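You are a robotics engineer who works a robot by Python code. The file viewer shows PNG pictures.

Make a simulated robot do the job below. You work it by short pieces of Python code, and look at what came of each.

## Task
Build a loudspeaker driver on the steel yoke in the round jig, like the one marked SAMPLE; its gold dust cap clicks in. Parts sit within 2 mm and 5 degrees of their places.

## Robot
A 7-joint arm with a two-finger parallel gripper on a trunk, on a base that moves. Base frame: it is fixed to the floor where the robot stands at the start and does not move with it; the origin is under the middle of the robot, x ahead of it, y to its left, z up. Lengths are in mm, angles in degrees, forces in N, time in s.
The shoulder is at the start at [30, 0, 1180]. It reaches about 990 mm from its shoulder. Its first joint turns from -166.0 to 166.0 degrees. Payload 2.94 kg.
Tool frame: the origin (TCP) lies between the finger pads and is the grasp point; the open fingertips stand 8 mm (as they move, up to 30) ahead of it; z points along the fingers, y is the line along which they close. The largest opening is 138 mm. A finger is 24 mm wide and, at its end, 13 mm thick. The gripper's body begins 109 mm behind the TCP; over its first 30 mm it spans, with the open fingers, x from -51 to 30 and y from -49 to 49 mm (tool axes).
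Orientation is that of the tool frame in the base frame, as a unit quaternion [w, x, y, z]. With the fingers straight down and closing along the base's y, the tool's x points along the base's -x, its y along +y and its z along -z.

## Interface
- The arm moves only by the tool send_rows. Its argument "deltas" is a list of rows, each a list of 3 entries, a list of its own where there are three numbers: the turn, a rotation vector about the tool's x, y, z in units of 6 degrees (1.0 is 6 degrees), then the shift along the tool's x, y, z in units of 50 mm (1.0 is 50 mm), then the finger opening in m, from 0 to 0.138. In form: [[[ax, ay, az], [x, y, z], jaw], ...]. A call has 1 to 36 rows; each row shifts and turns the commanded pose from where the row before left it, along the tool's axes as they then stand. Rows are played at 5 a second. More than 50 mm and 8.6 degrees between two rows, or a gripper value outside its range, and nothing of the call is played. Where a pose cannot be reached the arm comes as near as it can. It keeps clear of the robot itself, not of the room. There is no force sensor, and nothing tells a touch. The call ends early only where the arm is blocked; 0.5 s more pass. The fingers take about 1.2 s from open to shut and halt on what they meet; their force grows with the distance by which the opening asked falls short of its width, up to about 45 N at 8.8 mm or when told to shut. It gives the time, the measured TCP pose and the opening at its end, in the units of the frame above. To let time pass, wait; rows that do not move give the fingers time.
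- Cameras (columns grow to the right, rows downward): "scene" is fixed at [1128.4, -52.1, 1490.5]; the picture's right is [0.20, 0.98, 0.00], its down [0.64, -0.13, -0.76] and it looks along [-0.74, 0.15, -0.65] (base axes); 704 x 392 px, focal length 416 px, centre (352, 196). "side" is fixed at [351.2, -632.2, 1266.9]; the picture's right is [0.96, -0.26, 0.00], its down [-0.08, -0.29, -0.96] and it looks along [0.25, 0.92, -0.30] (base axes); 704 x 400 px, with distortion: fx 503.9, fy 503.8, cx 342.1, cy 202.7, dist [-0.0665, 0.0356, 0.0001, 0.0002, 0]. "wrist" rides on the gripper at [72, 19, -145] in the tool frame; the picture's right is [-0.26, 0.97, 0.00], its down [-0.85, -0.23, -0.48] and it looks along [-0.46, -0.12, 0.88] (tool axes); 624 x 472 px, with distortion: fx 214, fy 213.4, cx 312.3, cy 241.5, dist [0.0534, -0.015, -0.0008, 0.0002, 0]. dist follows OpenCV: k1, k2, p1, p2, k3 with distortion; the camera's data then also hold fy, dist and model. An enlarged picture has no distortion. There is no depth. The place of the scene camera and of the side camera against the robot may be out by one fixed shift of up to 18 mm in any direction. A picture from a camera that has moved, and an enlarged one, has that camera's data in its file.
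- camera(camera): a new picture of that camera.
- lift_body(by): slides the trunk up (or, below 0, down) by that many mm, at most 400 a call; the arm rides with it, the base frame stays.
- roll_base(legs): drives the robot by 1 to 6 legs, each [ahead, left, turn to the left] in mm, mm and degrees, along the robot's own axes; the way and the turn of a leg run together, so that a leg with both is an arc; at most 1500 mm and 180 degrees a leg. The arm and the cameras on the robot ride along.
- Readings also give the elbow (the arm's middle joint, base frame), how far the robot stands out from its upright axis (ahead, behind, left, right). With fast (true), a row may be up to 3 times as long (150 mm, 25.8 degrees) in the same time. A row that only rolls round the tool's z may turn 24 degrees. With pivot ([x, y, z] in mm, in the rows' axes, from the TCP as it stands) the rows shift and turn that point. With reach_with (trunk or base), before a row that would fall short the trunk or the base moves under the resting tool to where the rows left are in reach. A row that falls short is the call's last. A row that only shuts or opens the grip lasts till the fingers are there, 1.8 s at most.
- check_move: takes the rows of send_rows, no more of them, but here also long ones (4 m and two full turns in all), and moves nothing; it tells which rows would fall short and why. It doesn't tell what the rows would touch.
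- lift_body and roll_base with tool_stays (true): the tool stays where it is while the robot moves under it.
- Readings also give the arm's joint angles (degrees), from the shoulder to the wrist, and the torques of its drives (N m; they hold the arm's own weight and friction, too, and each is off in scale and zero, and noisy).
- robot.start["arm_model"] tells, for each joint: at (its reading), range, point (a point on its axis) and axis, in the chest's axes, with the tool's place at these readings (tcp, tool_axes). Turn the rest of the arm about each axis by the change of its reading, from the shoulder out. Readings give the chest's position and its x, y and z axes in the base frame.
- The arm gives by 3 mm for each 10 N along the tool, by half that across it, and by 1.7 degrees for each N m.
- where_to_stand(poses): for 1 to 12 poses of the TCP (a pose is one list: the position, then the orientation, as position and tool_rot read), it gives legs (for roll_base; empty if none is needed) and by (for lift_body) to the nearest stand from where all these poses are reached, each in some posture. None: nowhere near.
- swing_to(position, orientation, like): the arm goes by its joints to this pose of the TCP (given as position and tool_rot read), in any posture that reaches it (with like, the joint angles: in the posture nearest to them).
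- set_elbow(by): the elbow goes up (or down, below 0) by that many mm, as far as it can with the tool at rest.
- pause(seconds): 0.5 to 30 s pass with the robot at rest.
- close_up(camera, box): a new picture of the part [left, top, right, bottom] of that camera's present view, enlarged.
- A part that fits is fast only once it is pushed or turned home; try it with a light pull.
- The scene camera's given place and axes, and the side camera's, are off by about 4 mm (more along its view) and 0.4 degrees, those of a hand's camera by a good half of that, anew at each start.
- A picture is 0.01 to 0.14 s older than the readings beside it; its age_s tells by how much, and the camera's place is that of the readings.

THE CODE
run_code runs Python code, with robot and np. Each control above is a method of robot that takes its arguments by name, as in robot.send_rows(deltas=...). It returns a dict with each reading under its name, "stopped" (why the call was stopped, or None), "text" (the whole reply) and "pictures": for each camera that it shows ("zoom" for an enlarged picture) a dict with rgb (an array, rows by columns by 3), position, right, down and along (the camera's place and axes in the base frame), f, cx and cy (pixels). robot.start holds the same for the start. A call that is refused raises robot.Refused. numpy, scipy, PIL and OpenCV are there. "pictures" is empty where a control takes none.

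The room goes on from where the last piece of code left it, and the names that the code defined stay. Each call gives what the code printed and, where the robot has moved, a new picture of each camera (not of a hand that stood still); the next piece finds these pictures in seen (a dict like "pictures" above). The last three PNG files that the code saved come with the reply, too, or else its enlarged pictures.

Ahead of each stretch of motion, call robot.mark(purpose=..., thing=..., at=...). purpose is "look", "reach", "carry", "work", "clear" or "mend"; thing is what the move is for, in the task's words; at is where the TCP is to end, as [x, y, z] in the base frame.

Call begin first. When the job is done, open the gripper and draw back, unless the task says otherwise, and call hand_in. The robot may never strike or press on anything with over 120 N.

Request:
begin()

```text
The code runs in /workdir/runs/start0.
clock: 0.0
position: [362.1, 235.5, 1200.5]
tool_rot: [0.0, 0.0, 1.0, -0.001]
width: 138.0
joint angles: [-36.4, 4.4, -1.1, 101.7, 0.1, 73.9, 35.2]
joint torques: [-1.38, -11.02, -0.39, -7.49, 0.12, -0.02, -0.06]
elbow: [81.4, 37.5, 1536.1]
trunk travel left (down, up): [-400.0, 54.0]
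robot x, y, heading: [0.2, -1.6, -0.1]
stands out: [414.0, 283.0, 329.0, 283.0]
chest position: [-0.4, 1.6, 1180.0]
chest axes: [[1.0, 0.0, 0.0], [0.0, 1.0, 0.0], [0.0, 0.0, 1.0]]
at 0 s; pictures: scene, wrist, side
```

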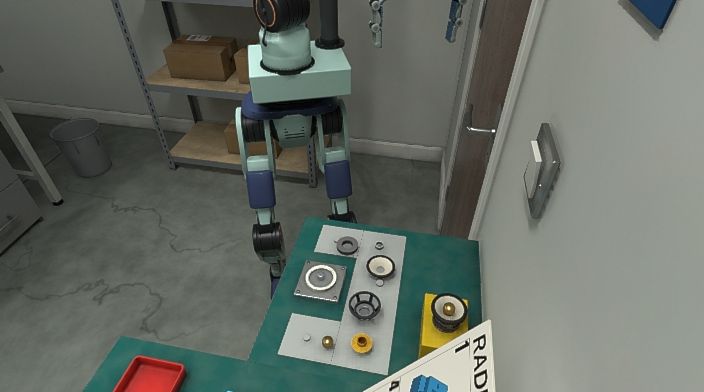

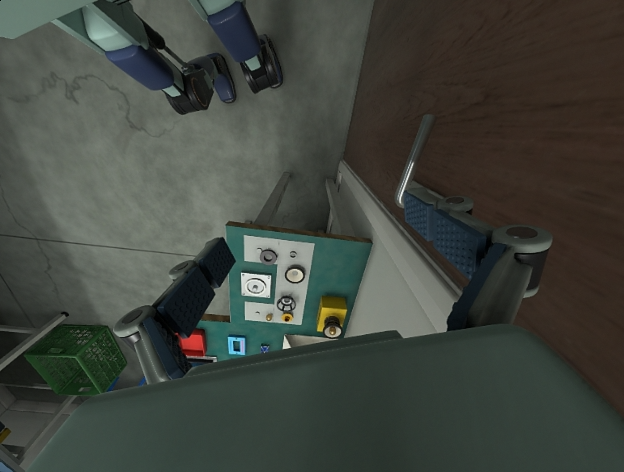

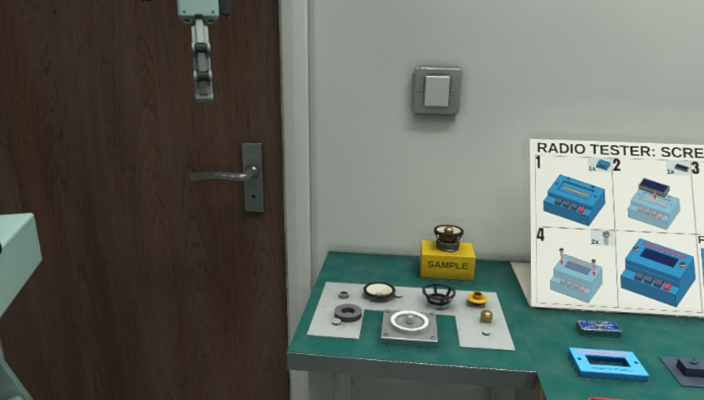

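```python
from PIL import Image
import cv2, json
print(robot.start.keys())
print(robot.start['arm_model'])
def save(p,name,scale=1):
    im=Image.fromarray(p['rgb'])
    if scale!=1: im=im.resize((int(im.width*scale),int(im.height*scale)),Image.LANCZOS)
    im.save(name)
Z={}
def cu(cam,box,name):
    r=robot.close_up(camera=cam,box=box)
    p=r['pictures']['zoom']; Z[name]=p; save(p,name+'.png')
    print(name,{k:v for k,v in p.items() if k!='rgb'},p['rgb'].shape)
    return p
cu('scene',[270,215,490,385],'a')
cu('side',[300,210,530,360],'b')
cu('side',[410,215,490,285],'c')
```

```text
dict_keys(['stopped', 'text', 'clock', 'position', 'tool_rot', 'width', 'joint angles', 'joint torques', 'elbow', 'trunk travel left (down, up)', 'robot x, y, heading', 'stands out', 'chest position', 'chest axes', 'pictures', 'arm_model'])
{'at': [-36.35, 4.41, -1.1, 101.66, 0.08, 73.92, 35.23], 'range': [[-164.0, 164.0], [-84.0, 118.0], [-147.0, 147.0], [2.0, 147.0], [-164.0, 164.0], [-115.0, 115.0], [-172.0, 172.0]], 'point': [[30.0, 0.0, -140.0], [30.0, 0.0, 0.0], [36.7, 4.9, 107.7], [80.2, 36.1, 356.3], [175.8, 103.7, 358.1], [362.6, 235.6, 292.2], [362.6, 235.6, 222.2]], 'axis': [[0.0, 0.0, -1.0], [-0.5927, 0.8054, 0.0], [0.062, 0.0456, 0.997], [-0.5772, 0.8166, -0.0015], [0.7849, 0.5543, -0.2769], [-0.5769, 0.8168, -0.0001], [0.0001, 0.0, -1.0]], 'slides': [False, False, False, False, False, False, False], 'tcp': [362.6, 235.6, 20.2], 'tool_axes': [[-1.0, 0.0, -0.0001], [0.0, 1.0, 0.0], [0.0001, 0.0, -1.0]]}
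a {'position': array([1128.4,  -52.1, 1490.5]), 'right': array([0.2033, 0.9791, 0.    ]), 'down': array([ 0.6407, -0.1331, -0.7562]), 'along': array([-0.7404,  0.1538, -0.6544]), 'f': 959.2, 'cx': 287.4, 'cy': -43.8, 'age_s': 0.071} (392, 704, 3)
b {'position': array([ 351.2, -632.2, 1266.9]), 'right': array([ 0.9646, -0.2638,  0.    ]), 'down': array([-0.0781, -0.2854, -0.9552]), 'along': array([ 0.252 ,  0.9214, -0.2958]), 'f': 1313.4, 'cx': 158.9, 'cy': -19.1, 'age_s': 0.057} (397, 704, 3)
c {'position': array([ 351.2, -632.2, 1266.9]), 'right': array([ 0.9646, -0.2638,  0.    ]), 'down': array([-0.0781, -0.2854, -0.9552]), 'along': array([ 0.252 ,  0.9214, -0.2958]), 'f': 2832.6, 'cx': -257.6, 'cy': -69.5, 'age_s': 0.057} (397, 704, 3)
at 0 s; pictures: a.png, b.png, c.png
```

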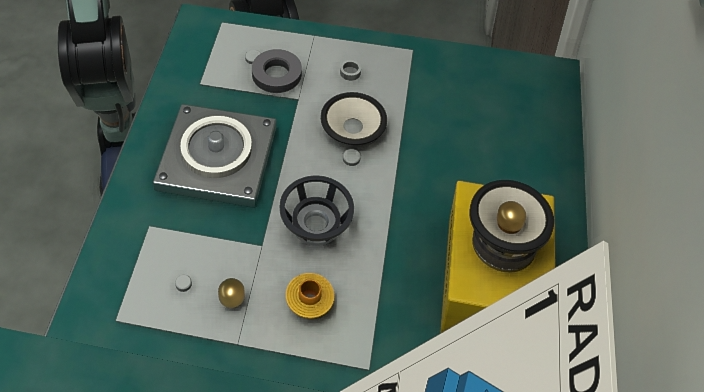

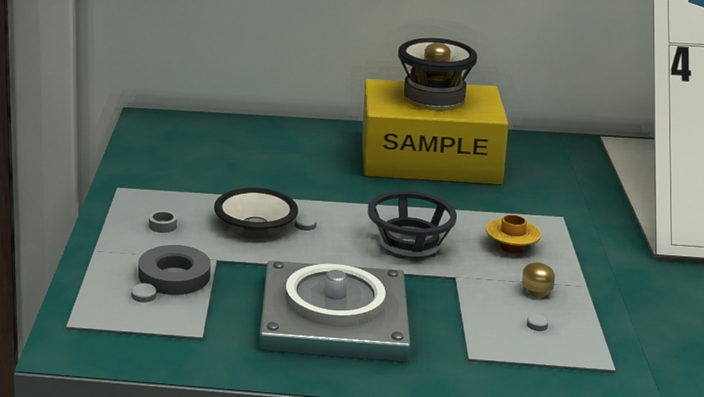

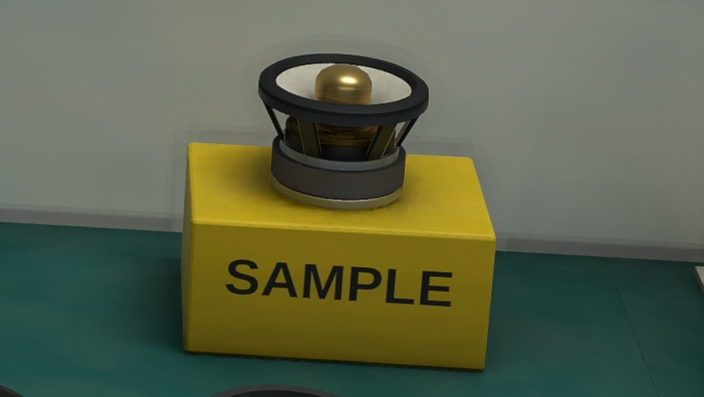

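```python
cu('side',[325,280,405,330],'a')
cu('side',[415,275,505,340],'b')
cu('side',[375,300,445,350],'c')
```

```text
a {'position': array([ 351.2, -632.2, 1266.9]), 'right': array([ 0.9646, -0.2638,  0.    ]), 'down': array([-0.0781, -0.2854, -0.9552]), 'along': array([ 0.252 ,  0.9214, -0.2958]), 'f': 3958.0, 'cx': 171.2, 'cy': -608.7, 'age_s': 0.057} (397, 704, 3)
b {'position': array([ 351.2, -632.2, 1266.9]), 'right': array([ 0.9646, -0.2638,  0.    ]), 'down': array([-0.0781, -0.2854, -0.9552]), 'along': array([ 0.252 ,  0.9214, -0.2958]), 'f': 3018.0, 'cx': -359.9, 'cy': -434.6, 'age_s': 0.057} (397, 704, 3)
c {'position': array([ 351.2, -632.2, 1266.9]), 'right': array([ 0.9646, -0.2638,  0.    ]), 'down': array([-0.0781, -0.2854, -0.9552]), 'along': array([ 0.252 ,  0.9214, -0.2958]), 'f': 3925.0, 'cx': -180.3, 'cy': -759.9, 'age_s': 0.057} (397, 704, 3)
at 0 s; pictures: a.png, b.png, c.png
```

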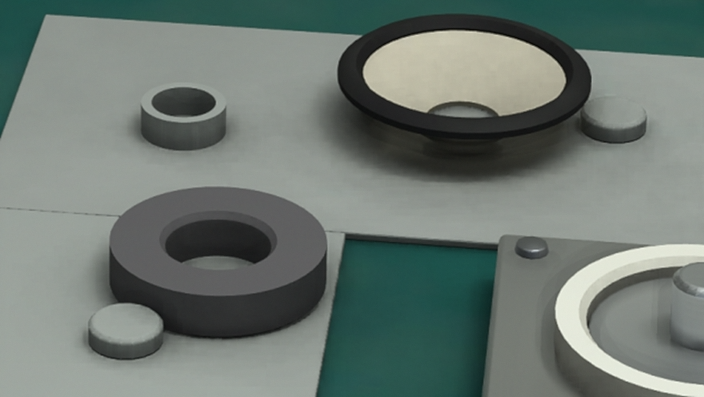

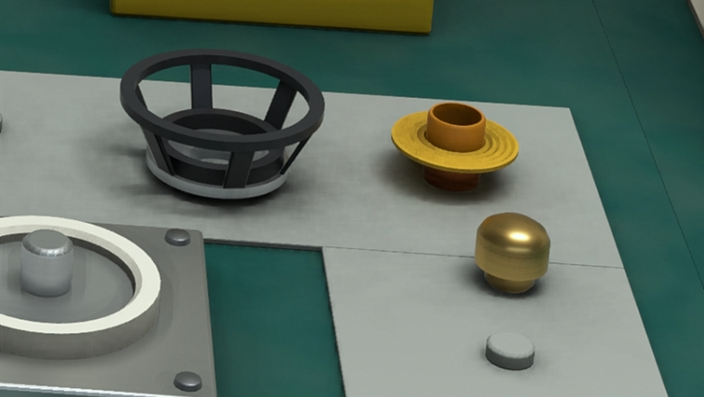

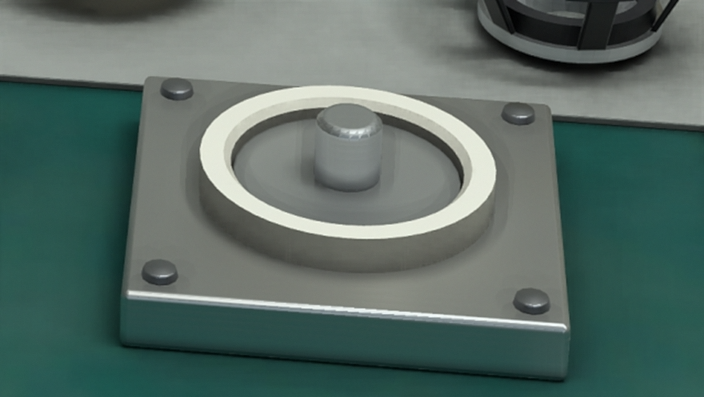

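```python
cu('scene',[310,228,410,292],'d')
cu('scene',[290,285,400,360],'e')
cu('scene',[415,285,485,340],'f')
```

```text
d {'position': array([1128.4,  -52.1, 1490.5]), 'right': array([0.2033, 0.9791, 0.    ]), 'down': array([ 0.6407, -0.1331, -0.7562]), 'along': array([-0.7404,  0.1538, -0.6544]), 'f': 2547.9, 'cx': 303.0, 'cy': -196.0, 'age_s': 0.071} (392, 704, 3)
e {'position': array([1128.4,  -52.1, 1490.5]), 'right': array([0.2033, 0.9791, 0.    ]), 'down': array([ 0.6407, -0.1331, -0.7562]), 'along': array([-0.7404,  0.1538, -0.6544]), 'f': 2174.2, 'cx': 388.6, 'cy': -465.2, 'age_s': 0.071} (392, 704, 3)
f {'position': array([1128.4,  -52.1, 1490.5]), 'right': array([0.2033, 0.9791, 0.    ]), 'down': array([ 0.6407, -0.1331, -0.7562]), 'along': array([-0.7404,  0.1538, -0.6544]), 'f': 2964.9, 'cx': -346.5, 'cy': -634.3, 'age_s': 0.071} (392, 704, 3)
at 0 s; pictures: d.png, e.png, f.png
```

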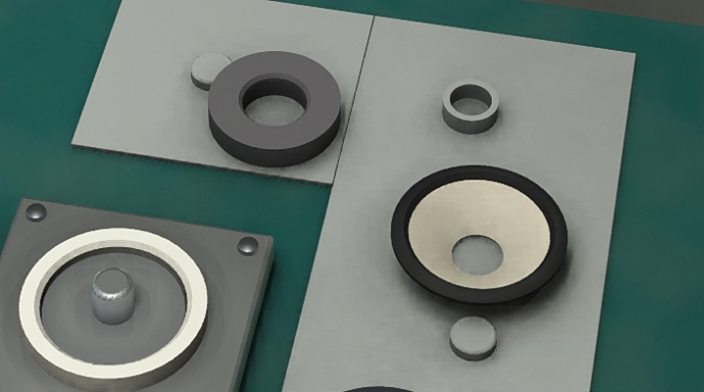

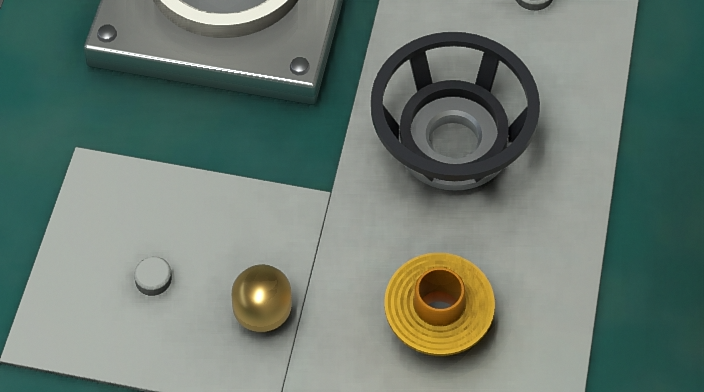

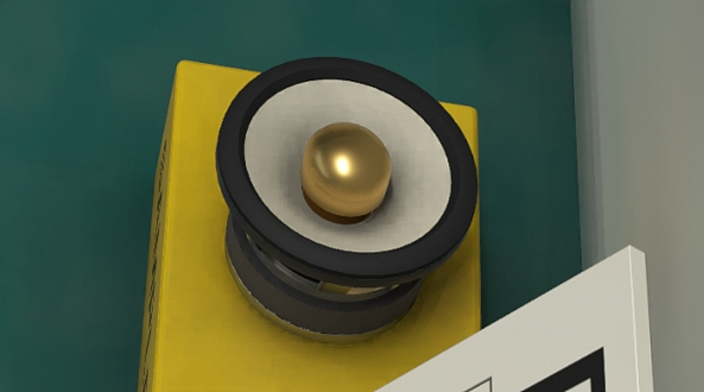

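```python
p=cu('side',[425,218,475,258],'a')
im=p['rgb'].astype(float)/255
Image.fromarray((np.clip(im**0.5,0,1)*255).astype(np.uint8)).resize((1408,794),Image.LANCZOS).save('a.png')
cu('wrist',[225,220,375,350],'b')
p=cu('scene',[425,290,475,335],'c')
im=p['rgb'].astype(float)/255
Image.fromarray((np.clip(im**0.5,0,1)*255).astype(np.uint8)).resize((1408,784),Image.LANCZOS).save('c.png')
```

```text
a {'position': array([ 351.2, -632.2, 1266.9]), 'right': array([ 0.9646, -0.2638,  0.    ]), 'down': array([-0.0781, -0.2854, -0.9552]), 'along': array([ 0.252 ,  0.9214, -0.2958]), 'f': 4960.0, 'cx': -714.2, 'cy': -150.8, 'age_s': 0.057} (397, 704, 3)
b {'position': array([ 288.8,  254.5, 1346.6]), 'right': array([ 2.606e-01,  9.655e-01, -5.000e-04]), 'down': array([ 0.849 , -0.2289,  0.4762]), 'along': array([ 0.4596, -0.1245, -0.8794]), 'f': 780.8, 'cx': 356.0, 'cy': 78.6, 'age_s': 0.044} (471, 624, 3)
c {'position': array([1128.4,  -52.1, 1490.5]), 'right': array([0.2033, 0.9791, 0.    ]), 'down': array([ 0.6407, -0.1331, -0.7562]), 'along': array([-0.7404,  0.1538, -0.6544]), 'f': 3623.7, 'cx': -501.7, 'cy': -818.8, 'age_s': 0.071} (392, 704, 3)
at 0 s; pictures: a.png, b.png, c.png
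```

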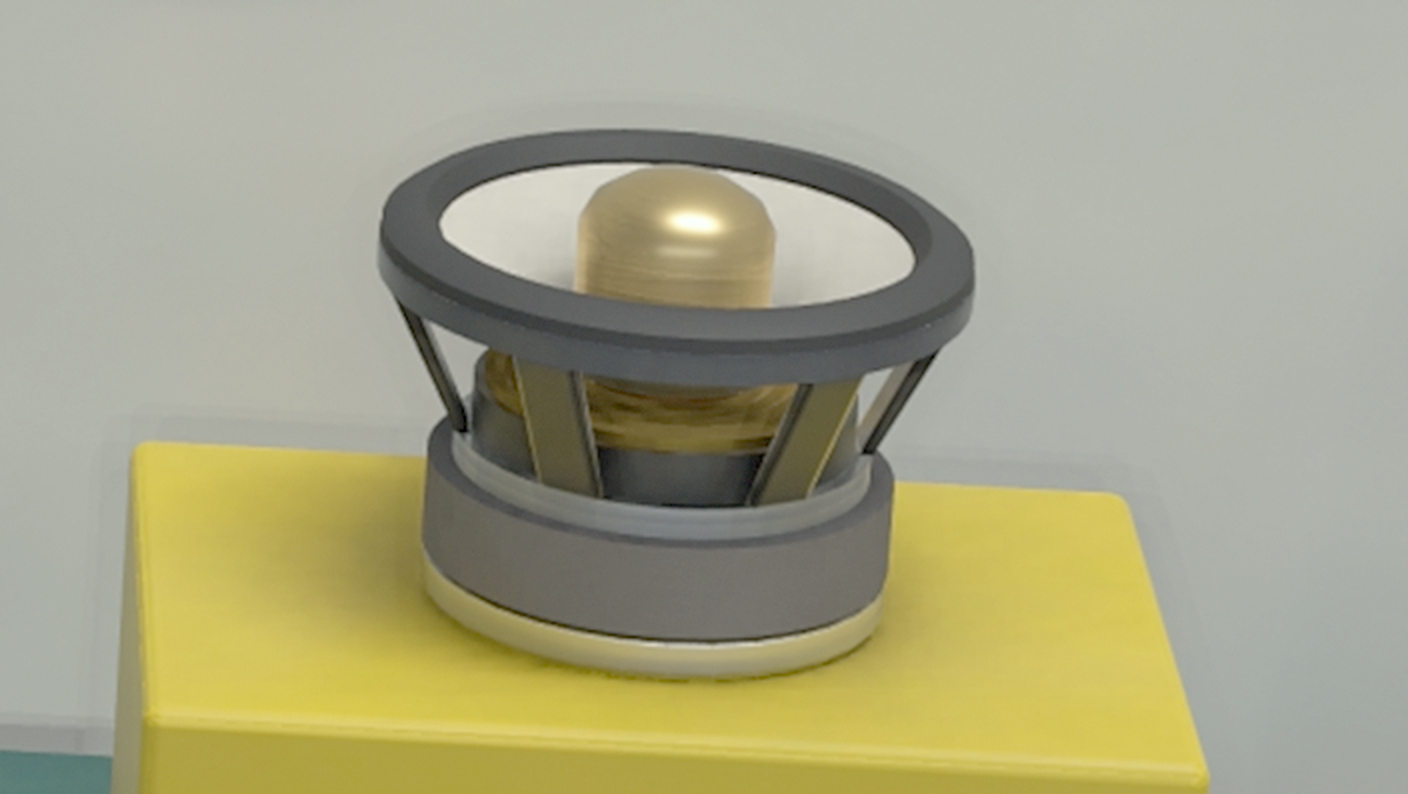

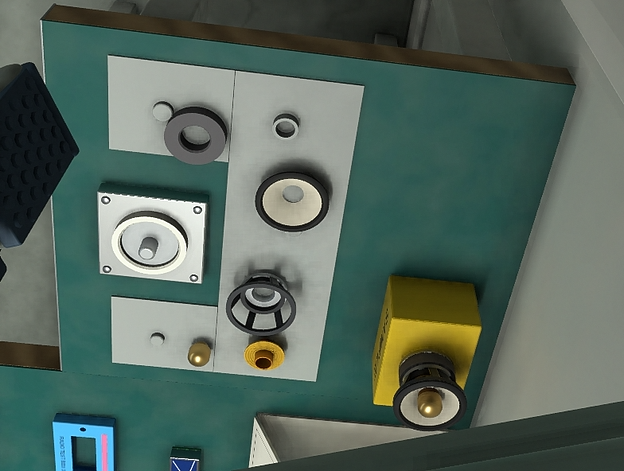

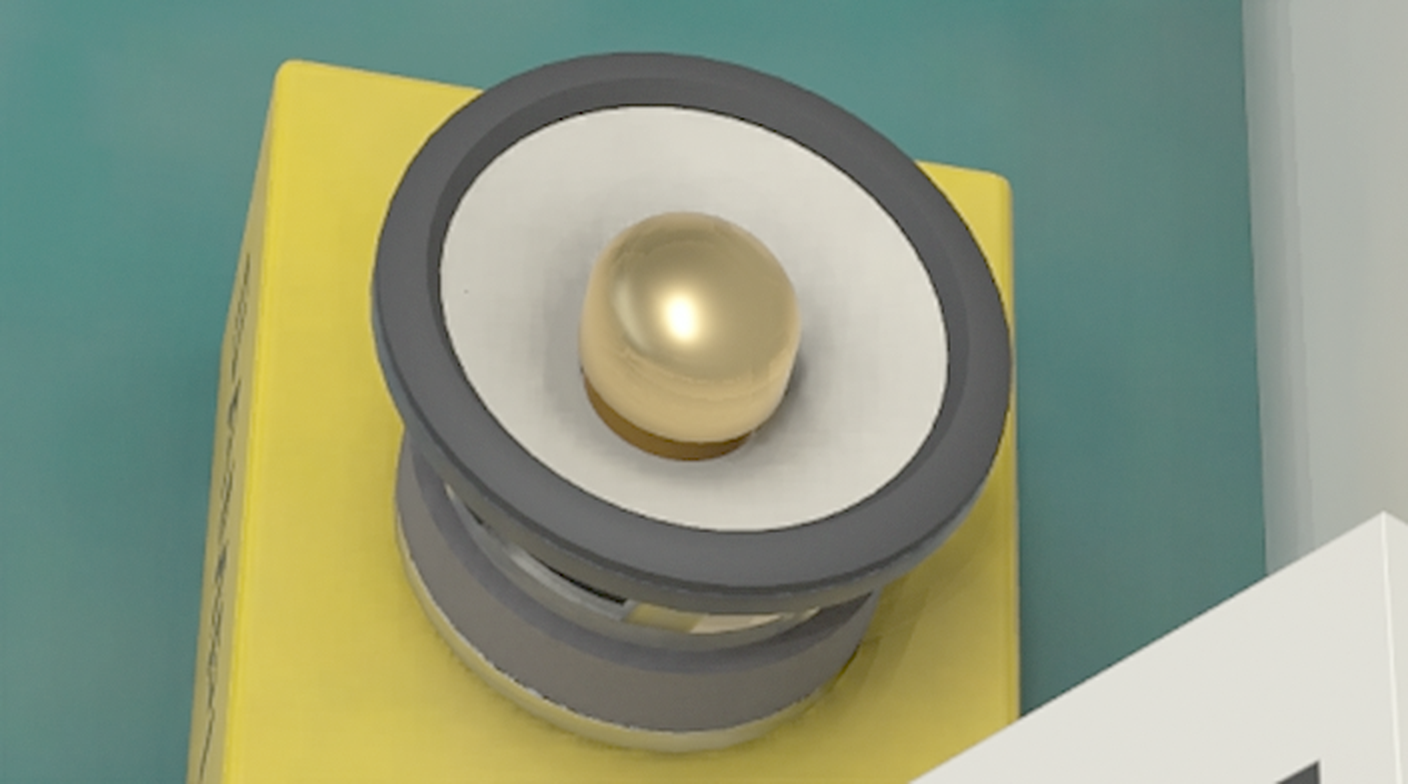

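```python
from scipy.optimize import least_squares
from scipy.spatial.transform import Rotation as Rot
from scipy import ndimage
def Rm(p): return np.array([p['right'],p['down'],p['along']],float)
def proj(p,X):
    X=np.asarray(X,float); c=(X-p['position'])@Rm(p).T
    return np.stack([p['cx']+p['f']*c[...,0]/c[...,2],p['cy']+p['f']*c[...,1]/c[...,2]],-1)
def ray(p,uv):
    d=np.array([(uv[0]-p['cx'])/p['f'],(uv[1]-p['cy'])/p['f'],1.])@Rm(p); return d/np.linalg.norm(d)
def onz(p,uv,z):
    d=ray(p,uv); return p['position']+d*(z-p['position'][2])/d[2]
def tri(obs):
    A=np.zeros((3,3));b=np.zeros(3)
    for p,uv in obs:
        d=ray(p,uv);M=np.eye(3)-np.outer(d,d);A+=M;b+=M@p['position']
    X=np.linalg.solve(A,b)
    return X,[float(np.linalg.norm(np.cross(X-p['position'],ray(p,uv)))) for p,uv in obs]
def zoom(cam,box):
    return robot.close_up(camera=cam,box=box)['pictures']['zoom']
S0=zoom('scene',[270,215,490,385]); D0=zoom('side',[300,210,530,360]); W0=zoom('wrist',[225,220,375,350])
pts={'pole':[(216,137),(336,276),(147,251)],
'magnet':[(276,67),(174,262),(195,137)],
'cone':[(353,117),(256,207),(292,202)],
'basket':[(316,206),(412,211),(261,308)],
'coil':[(310,290),(514,219),(264,359)],
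'ring':[(350,68),(163,216),(286,126)],
'scr1':[(187,110),(273,326),(106,200)],
'scr2':[(265,122),(278,265),(197,209)],
'scr3':[(248,190),(393,273),(193,277)],
'scr4':[(164,177),(397,335),(107,269)],
'matA':[(221,23),(67,327),(108,55)],
'matB':[(412,50),(118,187),(364,85)],
'matC':[(369,369),(564,217),(316,381)],
'matD':[(117,321),(615,370),(112,363)],
}
np.set_printoptions(precision=2,suppress=True,linewidth=160)
for k,v in pts.items():
    X,e=tri(list(zip([S0,D0,W0],v)));X2,e2=tri(list(zip([S0,D0],v[:2])))
    print(k,X,np.round(e,1),X2,np.round(e2,1))
print({k:v for k,v in robot.start['pictures']['wrist'].items() if k!='rgb'})
```

```text
pole [634.98  -6.92 876.8 ] [4.1 5.9 3.4] [632.81  -6.1  874.01] [4.4 4.4]
magnet [555.63  58.63 860.95] [4.6 5.9 2.9] [553.45  58.95 859.06] [4.9 4.9]
cone [627.55 110.63 864.18] [4.6 6.1 3.9] [624.94 110.94 861.6 ] [4.7 4.7]
basket [714.84  58.33 875.96] [4.4 5.9 3.8] [712.53  58.63 873.1 ] [4.5 4.5]
coil [777.87  39.77 870.35] [4.9 5.9 3. ] [776.21  40.03 867.91] [5. 5.]
ring [566.55 124.51 857.23] [5.3 5.9 2.7] [564.72 124.31 855.9 ] [5.3 5.3]
scr1 [590.   -25.86 862.46] [4.1 6.2 3.7] [587.48 -24.94 859.47] [4.6 4.6]
scr2 [616.31  37.44 862.37] [4.6 6.2 3.7] [613.71  37.71 859.82] [4.8 4.8]
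scr3 [680.43  10.95 862.52] [4.1 6.1 3.7] [678.2   11.9  859.33] [4.4 4.4]
scr4 [654.06 -52.4  862.53] [4.5 6.7 4.1] [651.78 -51.15 858.93] [4.9 4.9]
matA [480.55  19.75 850.83] [4.5 6.1 2.9] [478.26  20.42 848.91] [4.9 4.9]
matB [551.09 187.68 850.85] [5.2 5.9 3.2] [548.96 187.54 849.27] [5.2 5.2]
matC [833.87  68.37 851.84] [4.  6.1 4.5] [831.67  68.89 848.  ] [4.2 4.2]
matD [763.41 -98.42 852.31] [3.9 7.2 5.1] [761.15 -97.29 847.63] [4.5 4.5]
{'position': array([ 288.8,  254.5, 1346.6]), 'right': array([ 0.26,  0.97, -0.  ]), 'down': array([ 0.85, -0.23,  0.48]), 'along': array([ 0.46, -0.12, -0.88]), 'f': 214.0, 'cx': 312.3, 'cy': 241.5, 'fy': 213.4, 'dist': array([ 0.05, -0.01, -0.  ,  0.  ,  0.  ]), 'model': 'radial', 'age_s': 0.044}
at 0 s; pictures: 014_zoom.png, 015_zoom.png, 016_zoom.png
```

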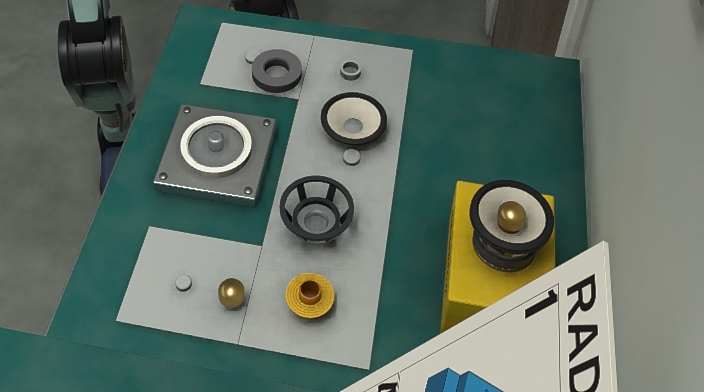

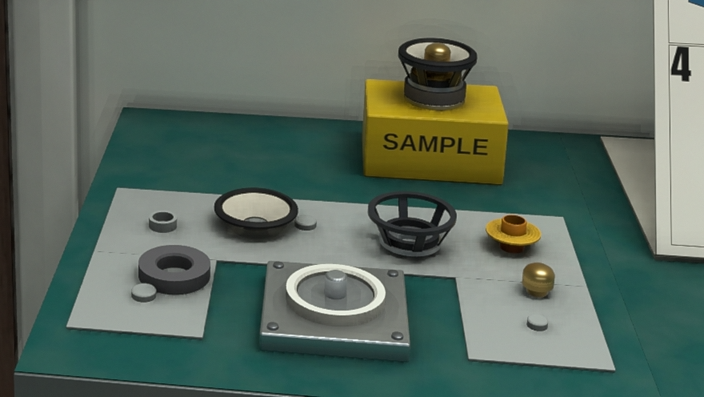

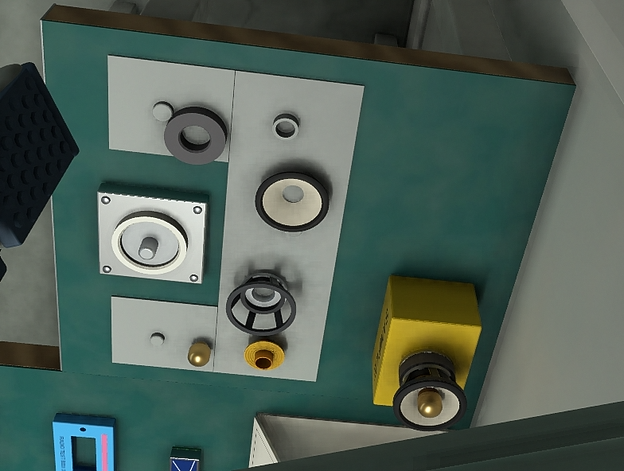

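```python
def corr(p,d):
    # d: 3 shift (mm), 3 rotvec (deg) in base axes
    q=dict(p); R=Rot.from_rotvec(np.radians(d[3:6])).as_matrix()
    q['position']=np.array(p['position'],float)+d[:3]
    for k in('right','down','along'): q[k]=R@np.array(p[k],float)
    return q
names=list(pts)
X0=np.array([tri(list(zip([S0,D0,W0],pts[k])))[0] for k in names])
def res(v):
    sh=v[:3];ds=v[3:9].copy();dd=v[9:15].copy();dw=v[15:21];X=v[21:].reshape(-1,3)
    r=[sh/8,ds[:3]/3,ds[3:]/.3,dd[:3]/3,dd[3:]/.3,dw[:3]/1.7,dw[3:]/.17]
    ds[:3]+=sh;dd[:3]+=sh
    for j,p in enumerate([corr(S0,ds),corr(D0,dd),corr(W0,dw)]):
        r.append(((proj(p,X)-np.array([pts[k][j] for k in names])-.5)/.8).ravel())
    r.append((X[-4:,2]-X[-4:,2].mean())/.1)
    return np.concatenate(r)
s=least_squares(res,np.r_[np.zeros(21),X0.ravel()])
v=s.x;print(v[:3],v[3:9],v[9:15],v[15:21],np.abs(s.fun[21:]).max())
CS=v[3:9].copy();CS[:3]+=v[:3];CD=v[9:15].copy();CD[:3]+=v[:3];CW0=v[15:21].copy()
P0=dict(zip(names,v[21:].reshape(-1,3)))
for k in names: print(k,P0[k])
SC=robot.start['pictures']['scene'];SD=robot.start['pictures']['side']
def distproj(p,X):
    c=(np.asarray(X,float)-p['position'])@Rm(p).T
    x=c[...,0]/c[...,2];y=c[...,1]/c[...,2]
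    if 'dist' in p:
        k1,k2,p1,p2,k3=p['dist'];r2=x*x+y*y;g=1+k1*r2+k2*r2**2+k3*r2**3
        x,y=x*g+2*p1*x*y+p2*(r2+2*x*x),y*g+p1*(r2+2*y*y)+2*p2*x*y
    return np.stack([p['cx']+p['f']*x,p['cy']+p.get('fy',p['f'])*y],-1)
def zoomat(cam,X,w=60,h=None,base=None):
    b=base or {'scene':corr(SC,CS),'side':corr(SD,CD)}[cam]
    u,v=distproj(b,X);H,W=b['rgb'].shape[:2]
    h=h or w*H/W
    return zoom(cam,[float(u-w/2),float(v-h/2),float(u+w/2),float(v+h/2)])
def gam(im,g=.6): return (np.clip((im/255.)**g,0,1)*255).astype(np.uint8)
def tile(ims,name,cols=2):
    h=max(i.shape[0] for i in ims);w=max(i.shape[1] for i in ims);rows=-(-len(ims)//cols)
    o=np.zeros((rows*h,cols*w,3),np.uint8)
    for n,i in enumerate(ims): o[n//cols*h:n//cols*h+i.shape[0],n%cols*w:n%cols*w+i.shape[1]]=i
    Image.fromarray(o).save(name)
P0['cap']=tri([(corr(S0,CS),(231,293)),(corr(D0,CD),(538,277)),(corr(W0,CW0),(199,353))])[0]
P0['sample']=tri([(corr(S0,CS),(511,216)),(corr(D0,CD),(437,52)),(corr(W0,CW0),(430,404))])[0]
print(P0['cap'],P0['sample'])
ZS={};ZD={}
for k in ['pole','magnet','cone','basket','coil','cap','sample','ring']:
    X=P0[k]-[0,0,6 if k!='sample' else 15]
    ZS[k]=zoomat('scene',X,80 if k in('pole','sample') else 64);ZD[k]=zoomat('side',X,80 if k in('pole','sample') else 56)
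tile([gam(ZD[k]['rgb']) for k in ['basket','cone','coil','cap']],'a.png')
tile([gam(ZS[k]['rgb']) for k in ['basket','cone','coil','cap']],'b.png')
tile([gam(z[k]['rgb']) for z in (ZS,ZD) for k in ['pole','magnet']],'c.png')
```

```text
[2.2  0.64 9.35] [-1.12  1.17  1.51  0.13  0.07 -0.17] [ 1.43 -1.08 -0.2  -0.32 -0.13  0.05] [-0.1  -0.03 -0.42  0.21  0.06 -0.06] 2.0078483188795815
pole [634.99  -3.9  880.94]
magnet [555.63  62.16 865.42]
cone [627.62 113.8  868.34]
basket [714.96  61.09 879.84]
coil [778.22  42.3  874.13]
ring [566.63 127.99 861.81]
scr1 [589.92 -22.63 866.55]
scr2 [616.27  40.67 866.5 ]
scr3 [680.49  13.77 866.42]
scr4 [653.92 -49.5  866.52]
matA [480.51  23.63 855.38]
matB [551.29 191.05 855.38]
matC [834.35  70.71 855.37]
matD [763.38 -96.19 855.39]
[763.55 -13.11 865.7 ] [788.16 179.11 939.27]
at 0 s; pictures: a.png, b.png, c.png
```

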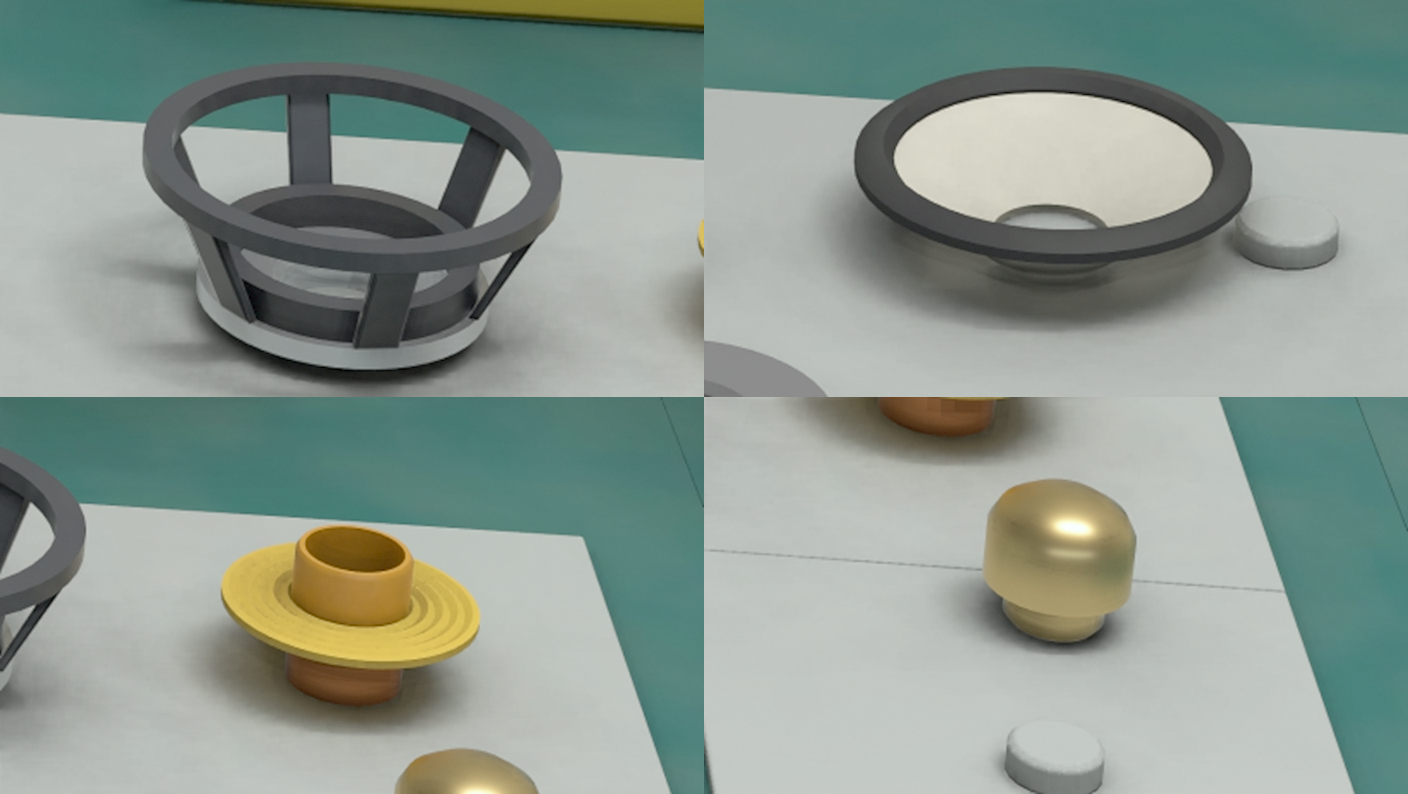

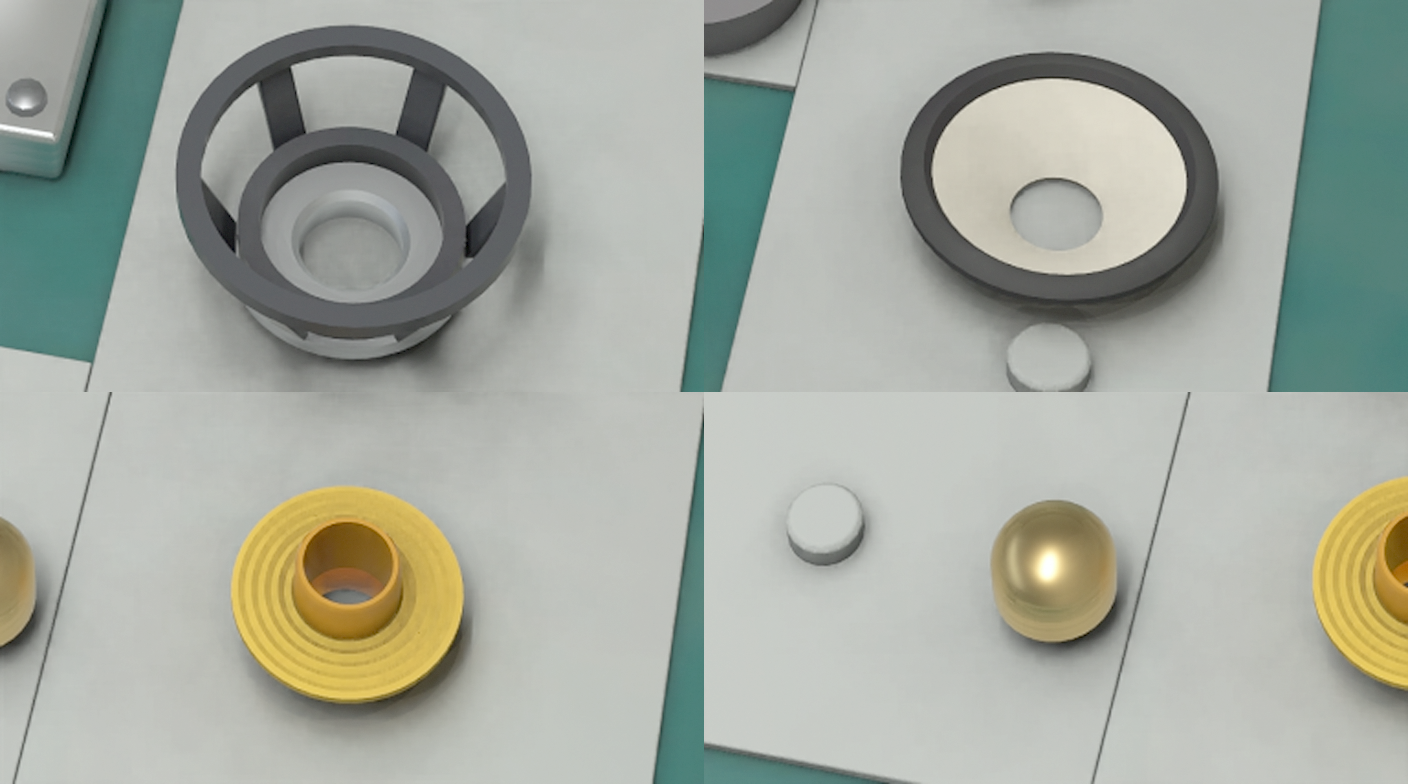

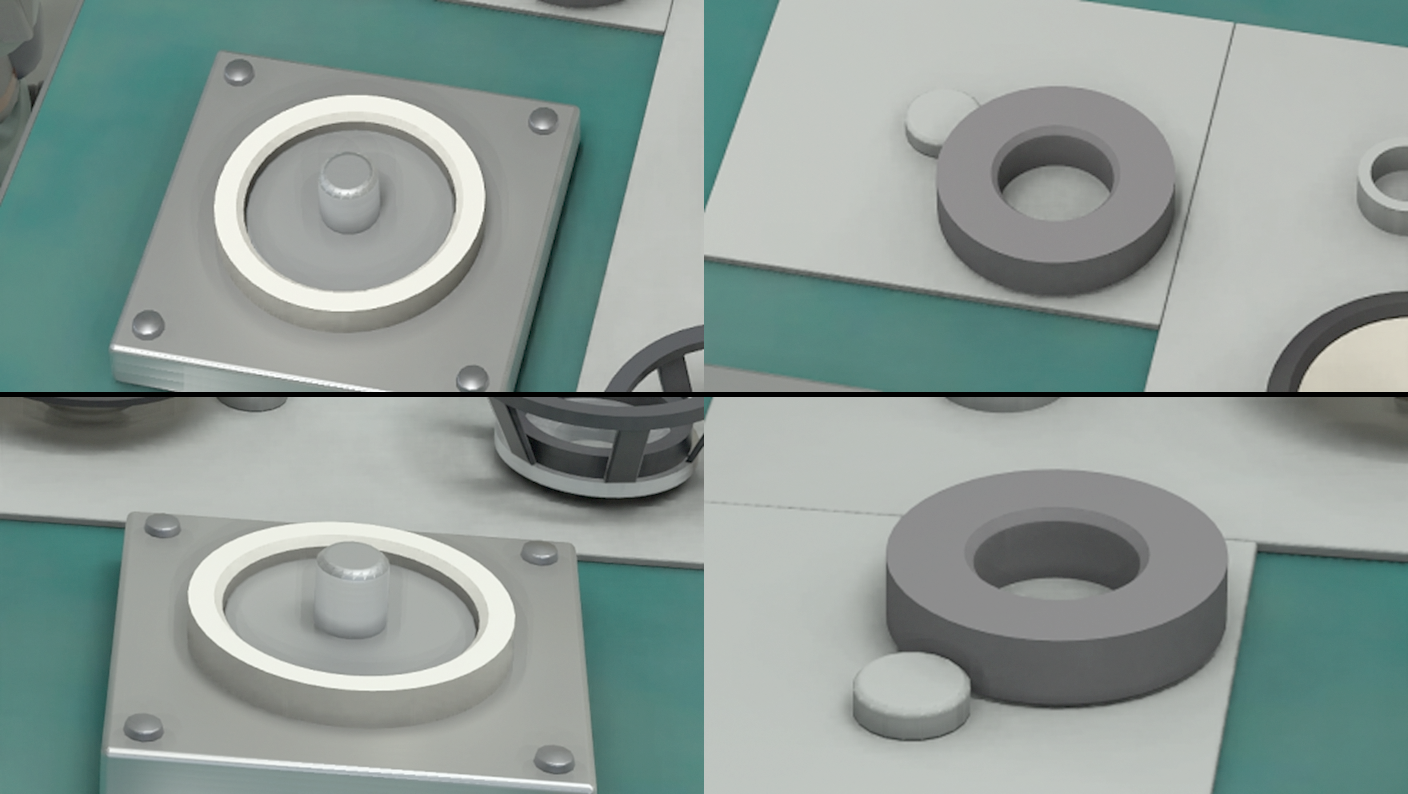

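```python
def circ(c,r,th,n=None):
    th=np.asarray(th,float)
    P=np.stack([r*np.cos(th),r*np.sin(th),0*th],-1)
    if n is not None:
        P=Rot.from_rotvec([-n[1],n[0],0]).apply(P)
    return P+np.asarray(c,float)
def azim(p,c): return np.arctan2(p['position'][1]-c[1],p['position'][0]-c[0])
def edges(p,c,r,rng=(-180,180),k=5,N=90,pol=0,thr=2.0,n=None,sig=1.2):
    # rng: degrees about the direction toward the camera (0 = near side). returns picture points
    key='_sm%.1f'%sig
    if key not in p: p[key]=ndimage.gaussian_filter(gam(p['rgb']).astype(float),(sig,sig,0))
    im=p[key]
    rs=rng if isinstance(rng[0],(tuple,list)) else [rng]
    th=np.concatenate([np.radians(np.arange(a,b,360/N)) for a,b in rs])+azim(p,c)
    u=proj(p,circ(c,r,th,n));t=proj(p,circ(c,r,th+1e-3,n))-u;t/=np.linalg.norm(t,axis=1)[:,None]
    nn=np.stack([t[:,1],-t[:,0]],1);nn*=np.sign(((u-proj(p,c))*nn).sum(1))[:,None]
    s=np.arange(-k,k+.01,.25);out=[]
    for ui,ni in zip(u,nn):
        q=ui[None]+s[:,None]*ni[None]-.5
        if q.min()<1 or q[:,0].max()>im.shape[1]-2 or q[:,1].max()>im.shape[0]-2: continue
        pr=np.stack([ndimage.map_coordinates(im[...,ch],[q[:,1],q[:,0]],order=1) for ch in range(3)],1)
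        g=np.gradient(ndimage.gaussian_filter1d(pr,2,axis=0,mode='nearest'),.25,axis=0)
        m=np.linalg.norm(g,axis=1)/1.73 if pol==0 else pol*g.mean(1)
        i=int(np.argmax(m))
        if m[i]<thr or i<2 or i>len(s)-3: continue
        d=.5*(m[i-1]-m[i+1])/(m[i-1]-2*m[i]+m[i+1]+1e-12)
        out.append(ui+(s[i]+.25*d)*ni)
    return np.array(out).reshape(-1,2)
def cres(p,E,c,r,n=None):
    # distance (mm, across the view) of the edge points' rays from the circle
    d=np.c_[(E[:,0]-p['cx'])/p['f'],(E[:,1]-p['cy'])/p['f'],np.ones(len(E))]@Rm(p)
    nz=np.array([0,0,1.]) if n is None else Rot.from_rotvec([-n[1],n[0],0]).apply([0,0,1.])
    c=np.asarray(c,float)
    t=((c-p['position'])@nz)/(d@nz);X=p['position']+d*t[:,None]-c
    rr=np.linalg.norm(X,axis=1);e=X/rr[:,None];tg=np.cross(nz,e)
    m=np.cross(d,tg);m/=np.linalg.norm(m,axis=1)[:,None]
    return (rr-r)*np.abs((m*e).sum(1))
def draw(p,cs,g=.6,E=None,sc=1):
    im=gam(p['rgb'],g).copy()
    if sc!=1: im=cv2.resize(im,None,fx=sc,fy=sc,interpolation=cv2.INTER_CUBIC)
    for cc in cs:
        c,r=cc[:2];n=cc[2] if len(cc)>2 else None
        for u in proj(p,circ(c,r,np.linspace(0,2*np.pi,72),n))*sc-.5:
            cv2.circle(im,(int(u[0]*16),int(u[1]*16)),14,(255,0,0),-1,cv2.LINE_AA,4)
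    if E is not None:
        for u in E*sc-.5: cv2.circle(im,(int(u[0]*16),int(u[1]*16)),14,(0,0,255),-1,cv2.LINE_AA,4)
    return im
# first guesses from hand-read ellipse extremes (left,right,top,bottom)
def guess(k,bs,bd):
    ps,pd=corr(ZS[k],CS),corr(ZD[k],CD)
    X,e=tri([(ps,((bs[0]+bs[1])/2,(bs[2]+bs[3])/2)),(pd,((bd[0]+bd[1])/2,(bd[2]+bd[3])/2))])
    r=(bd[1]-bd[0])/2/pd['f']*((X-pd['position'])@pd['along'])
    return X,r
G={}
G['jig']=('pole',)+guess('pole',(214,485,95,311),(188,515,125,293))
G['magnet']=('magnet',)+guess('magnet',(233,471,86,263),(183,524,72,243))
G['cone']=('cone',)+guess('cone',(228,483,78,274),(190,508,92,232))
G['basket']=('basket',)+guess('basket',(177,531,25,328),(144,561,62,253))
G['coil']=('coil',)+guess('coil',(231,464,94,306),(222,480,143,265))
for k,g in G.items(): print(k,g)
tile([draw(corr(z[g[0]],C),[g[1:]]) for g in G.values() for z,C in((ZS,CS),(ZD,CD))][:6],'a.png')
tile([draw(corr(z[g[0]],C),[g[1:]]) for g in G.values() for z,C in((ZS,CS),(ZD,CD))][6:],'b.png')
tile([gam(z[k]['rgb']) for z in (ZS,ZD) for k in ['sample','ring']],'c.png')
```

```text
jig ('pole', array([635.06,  -4.46, 872.9 ]), np.float64(29.060610481381044))
magnet ('magnet', array([555.87,  62.2 , 865.47]), np.float64(22.29143453043153))
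cone ('cone', array([627.46, 114.3 , 867.73]), np.float64(22.516138104484114))
basket ('basket', array([715.2 ,  61.31, 879.77]), np.float64(28.583880260604012))
coil ('coil', array([778.16,  41.7 , 867.39]), np.float64(17.856954478431557))
at 0 s; pictures: a.png, b.png, c.png
```

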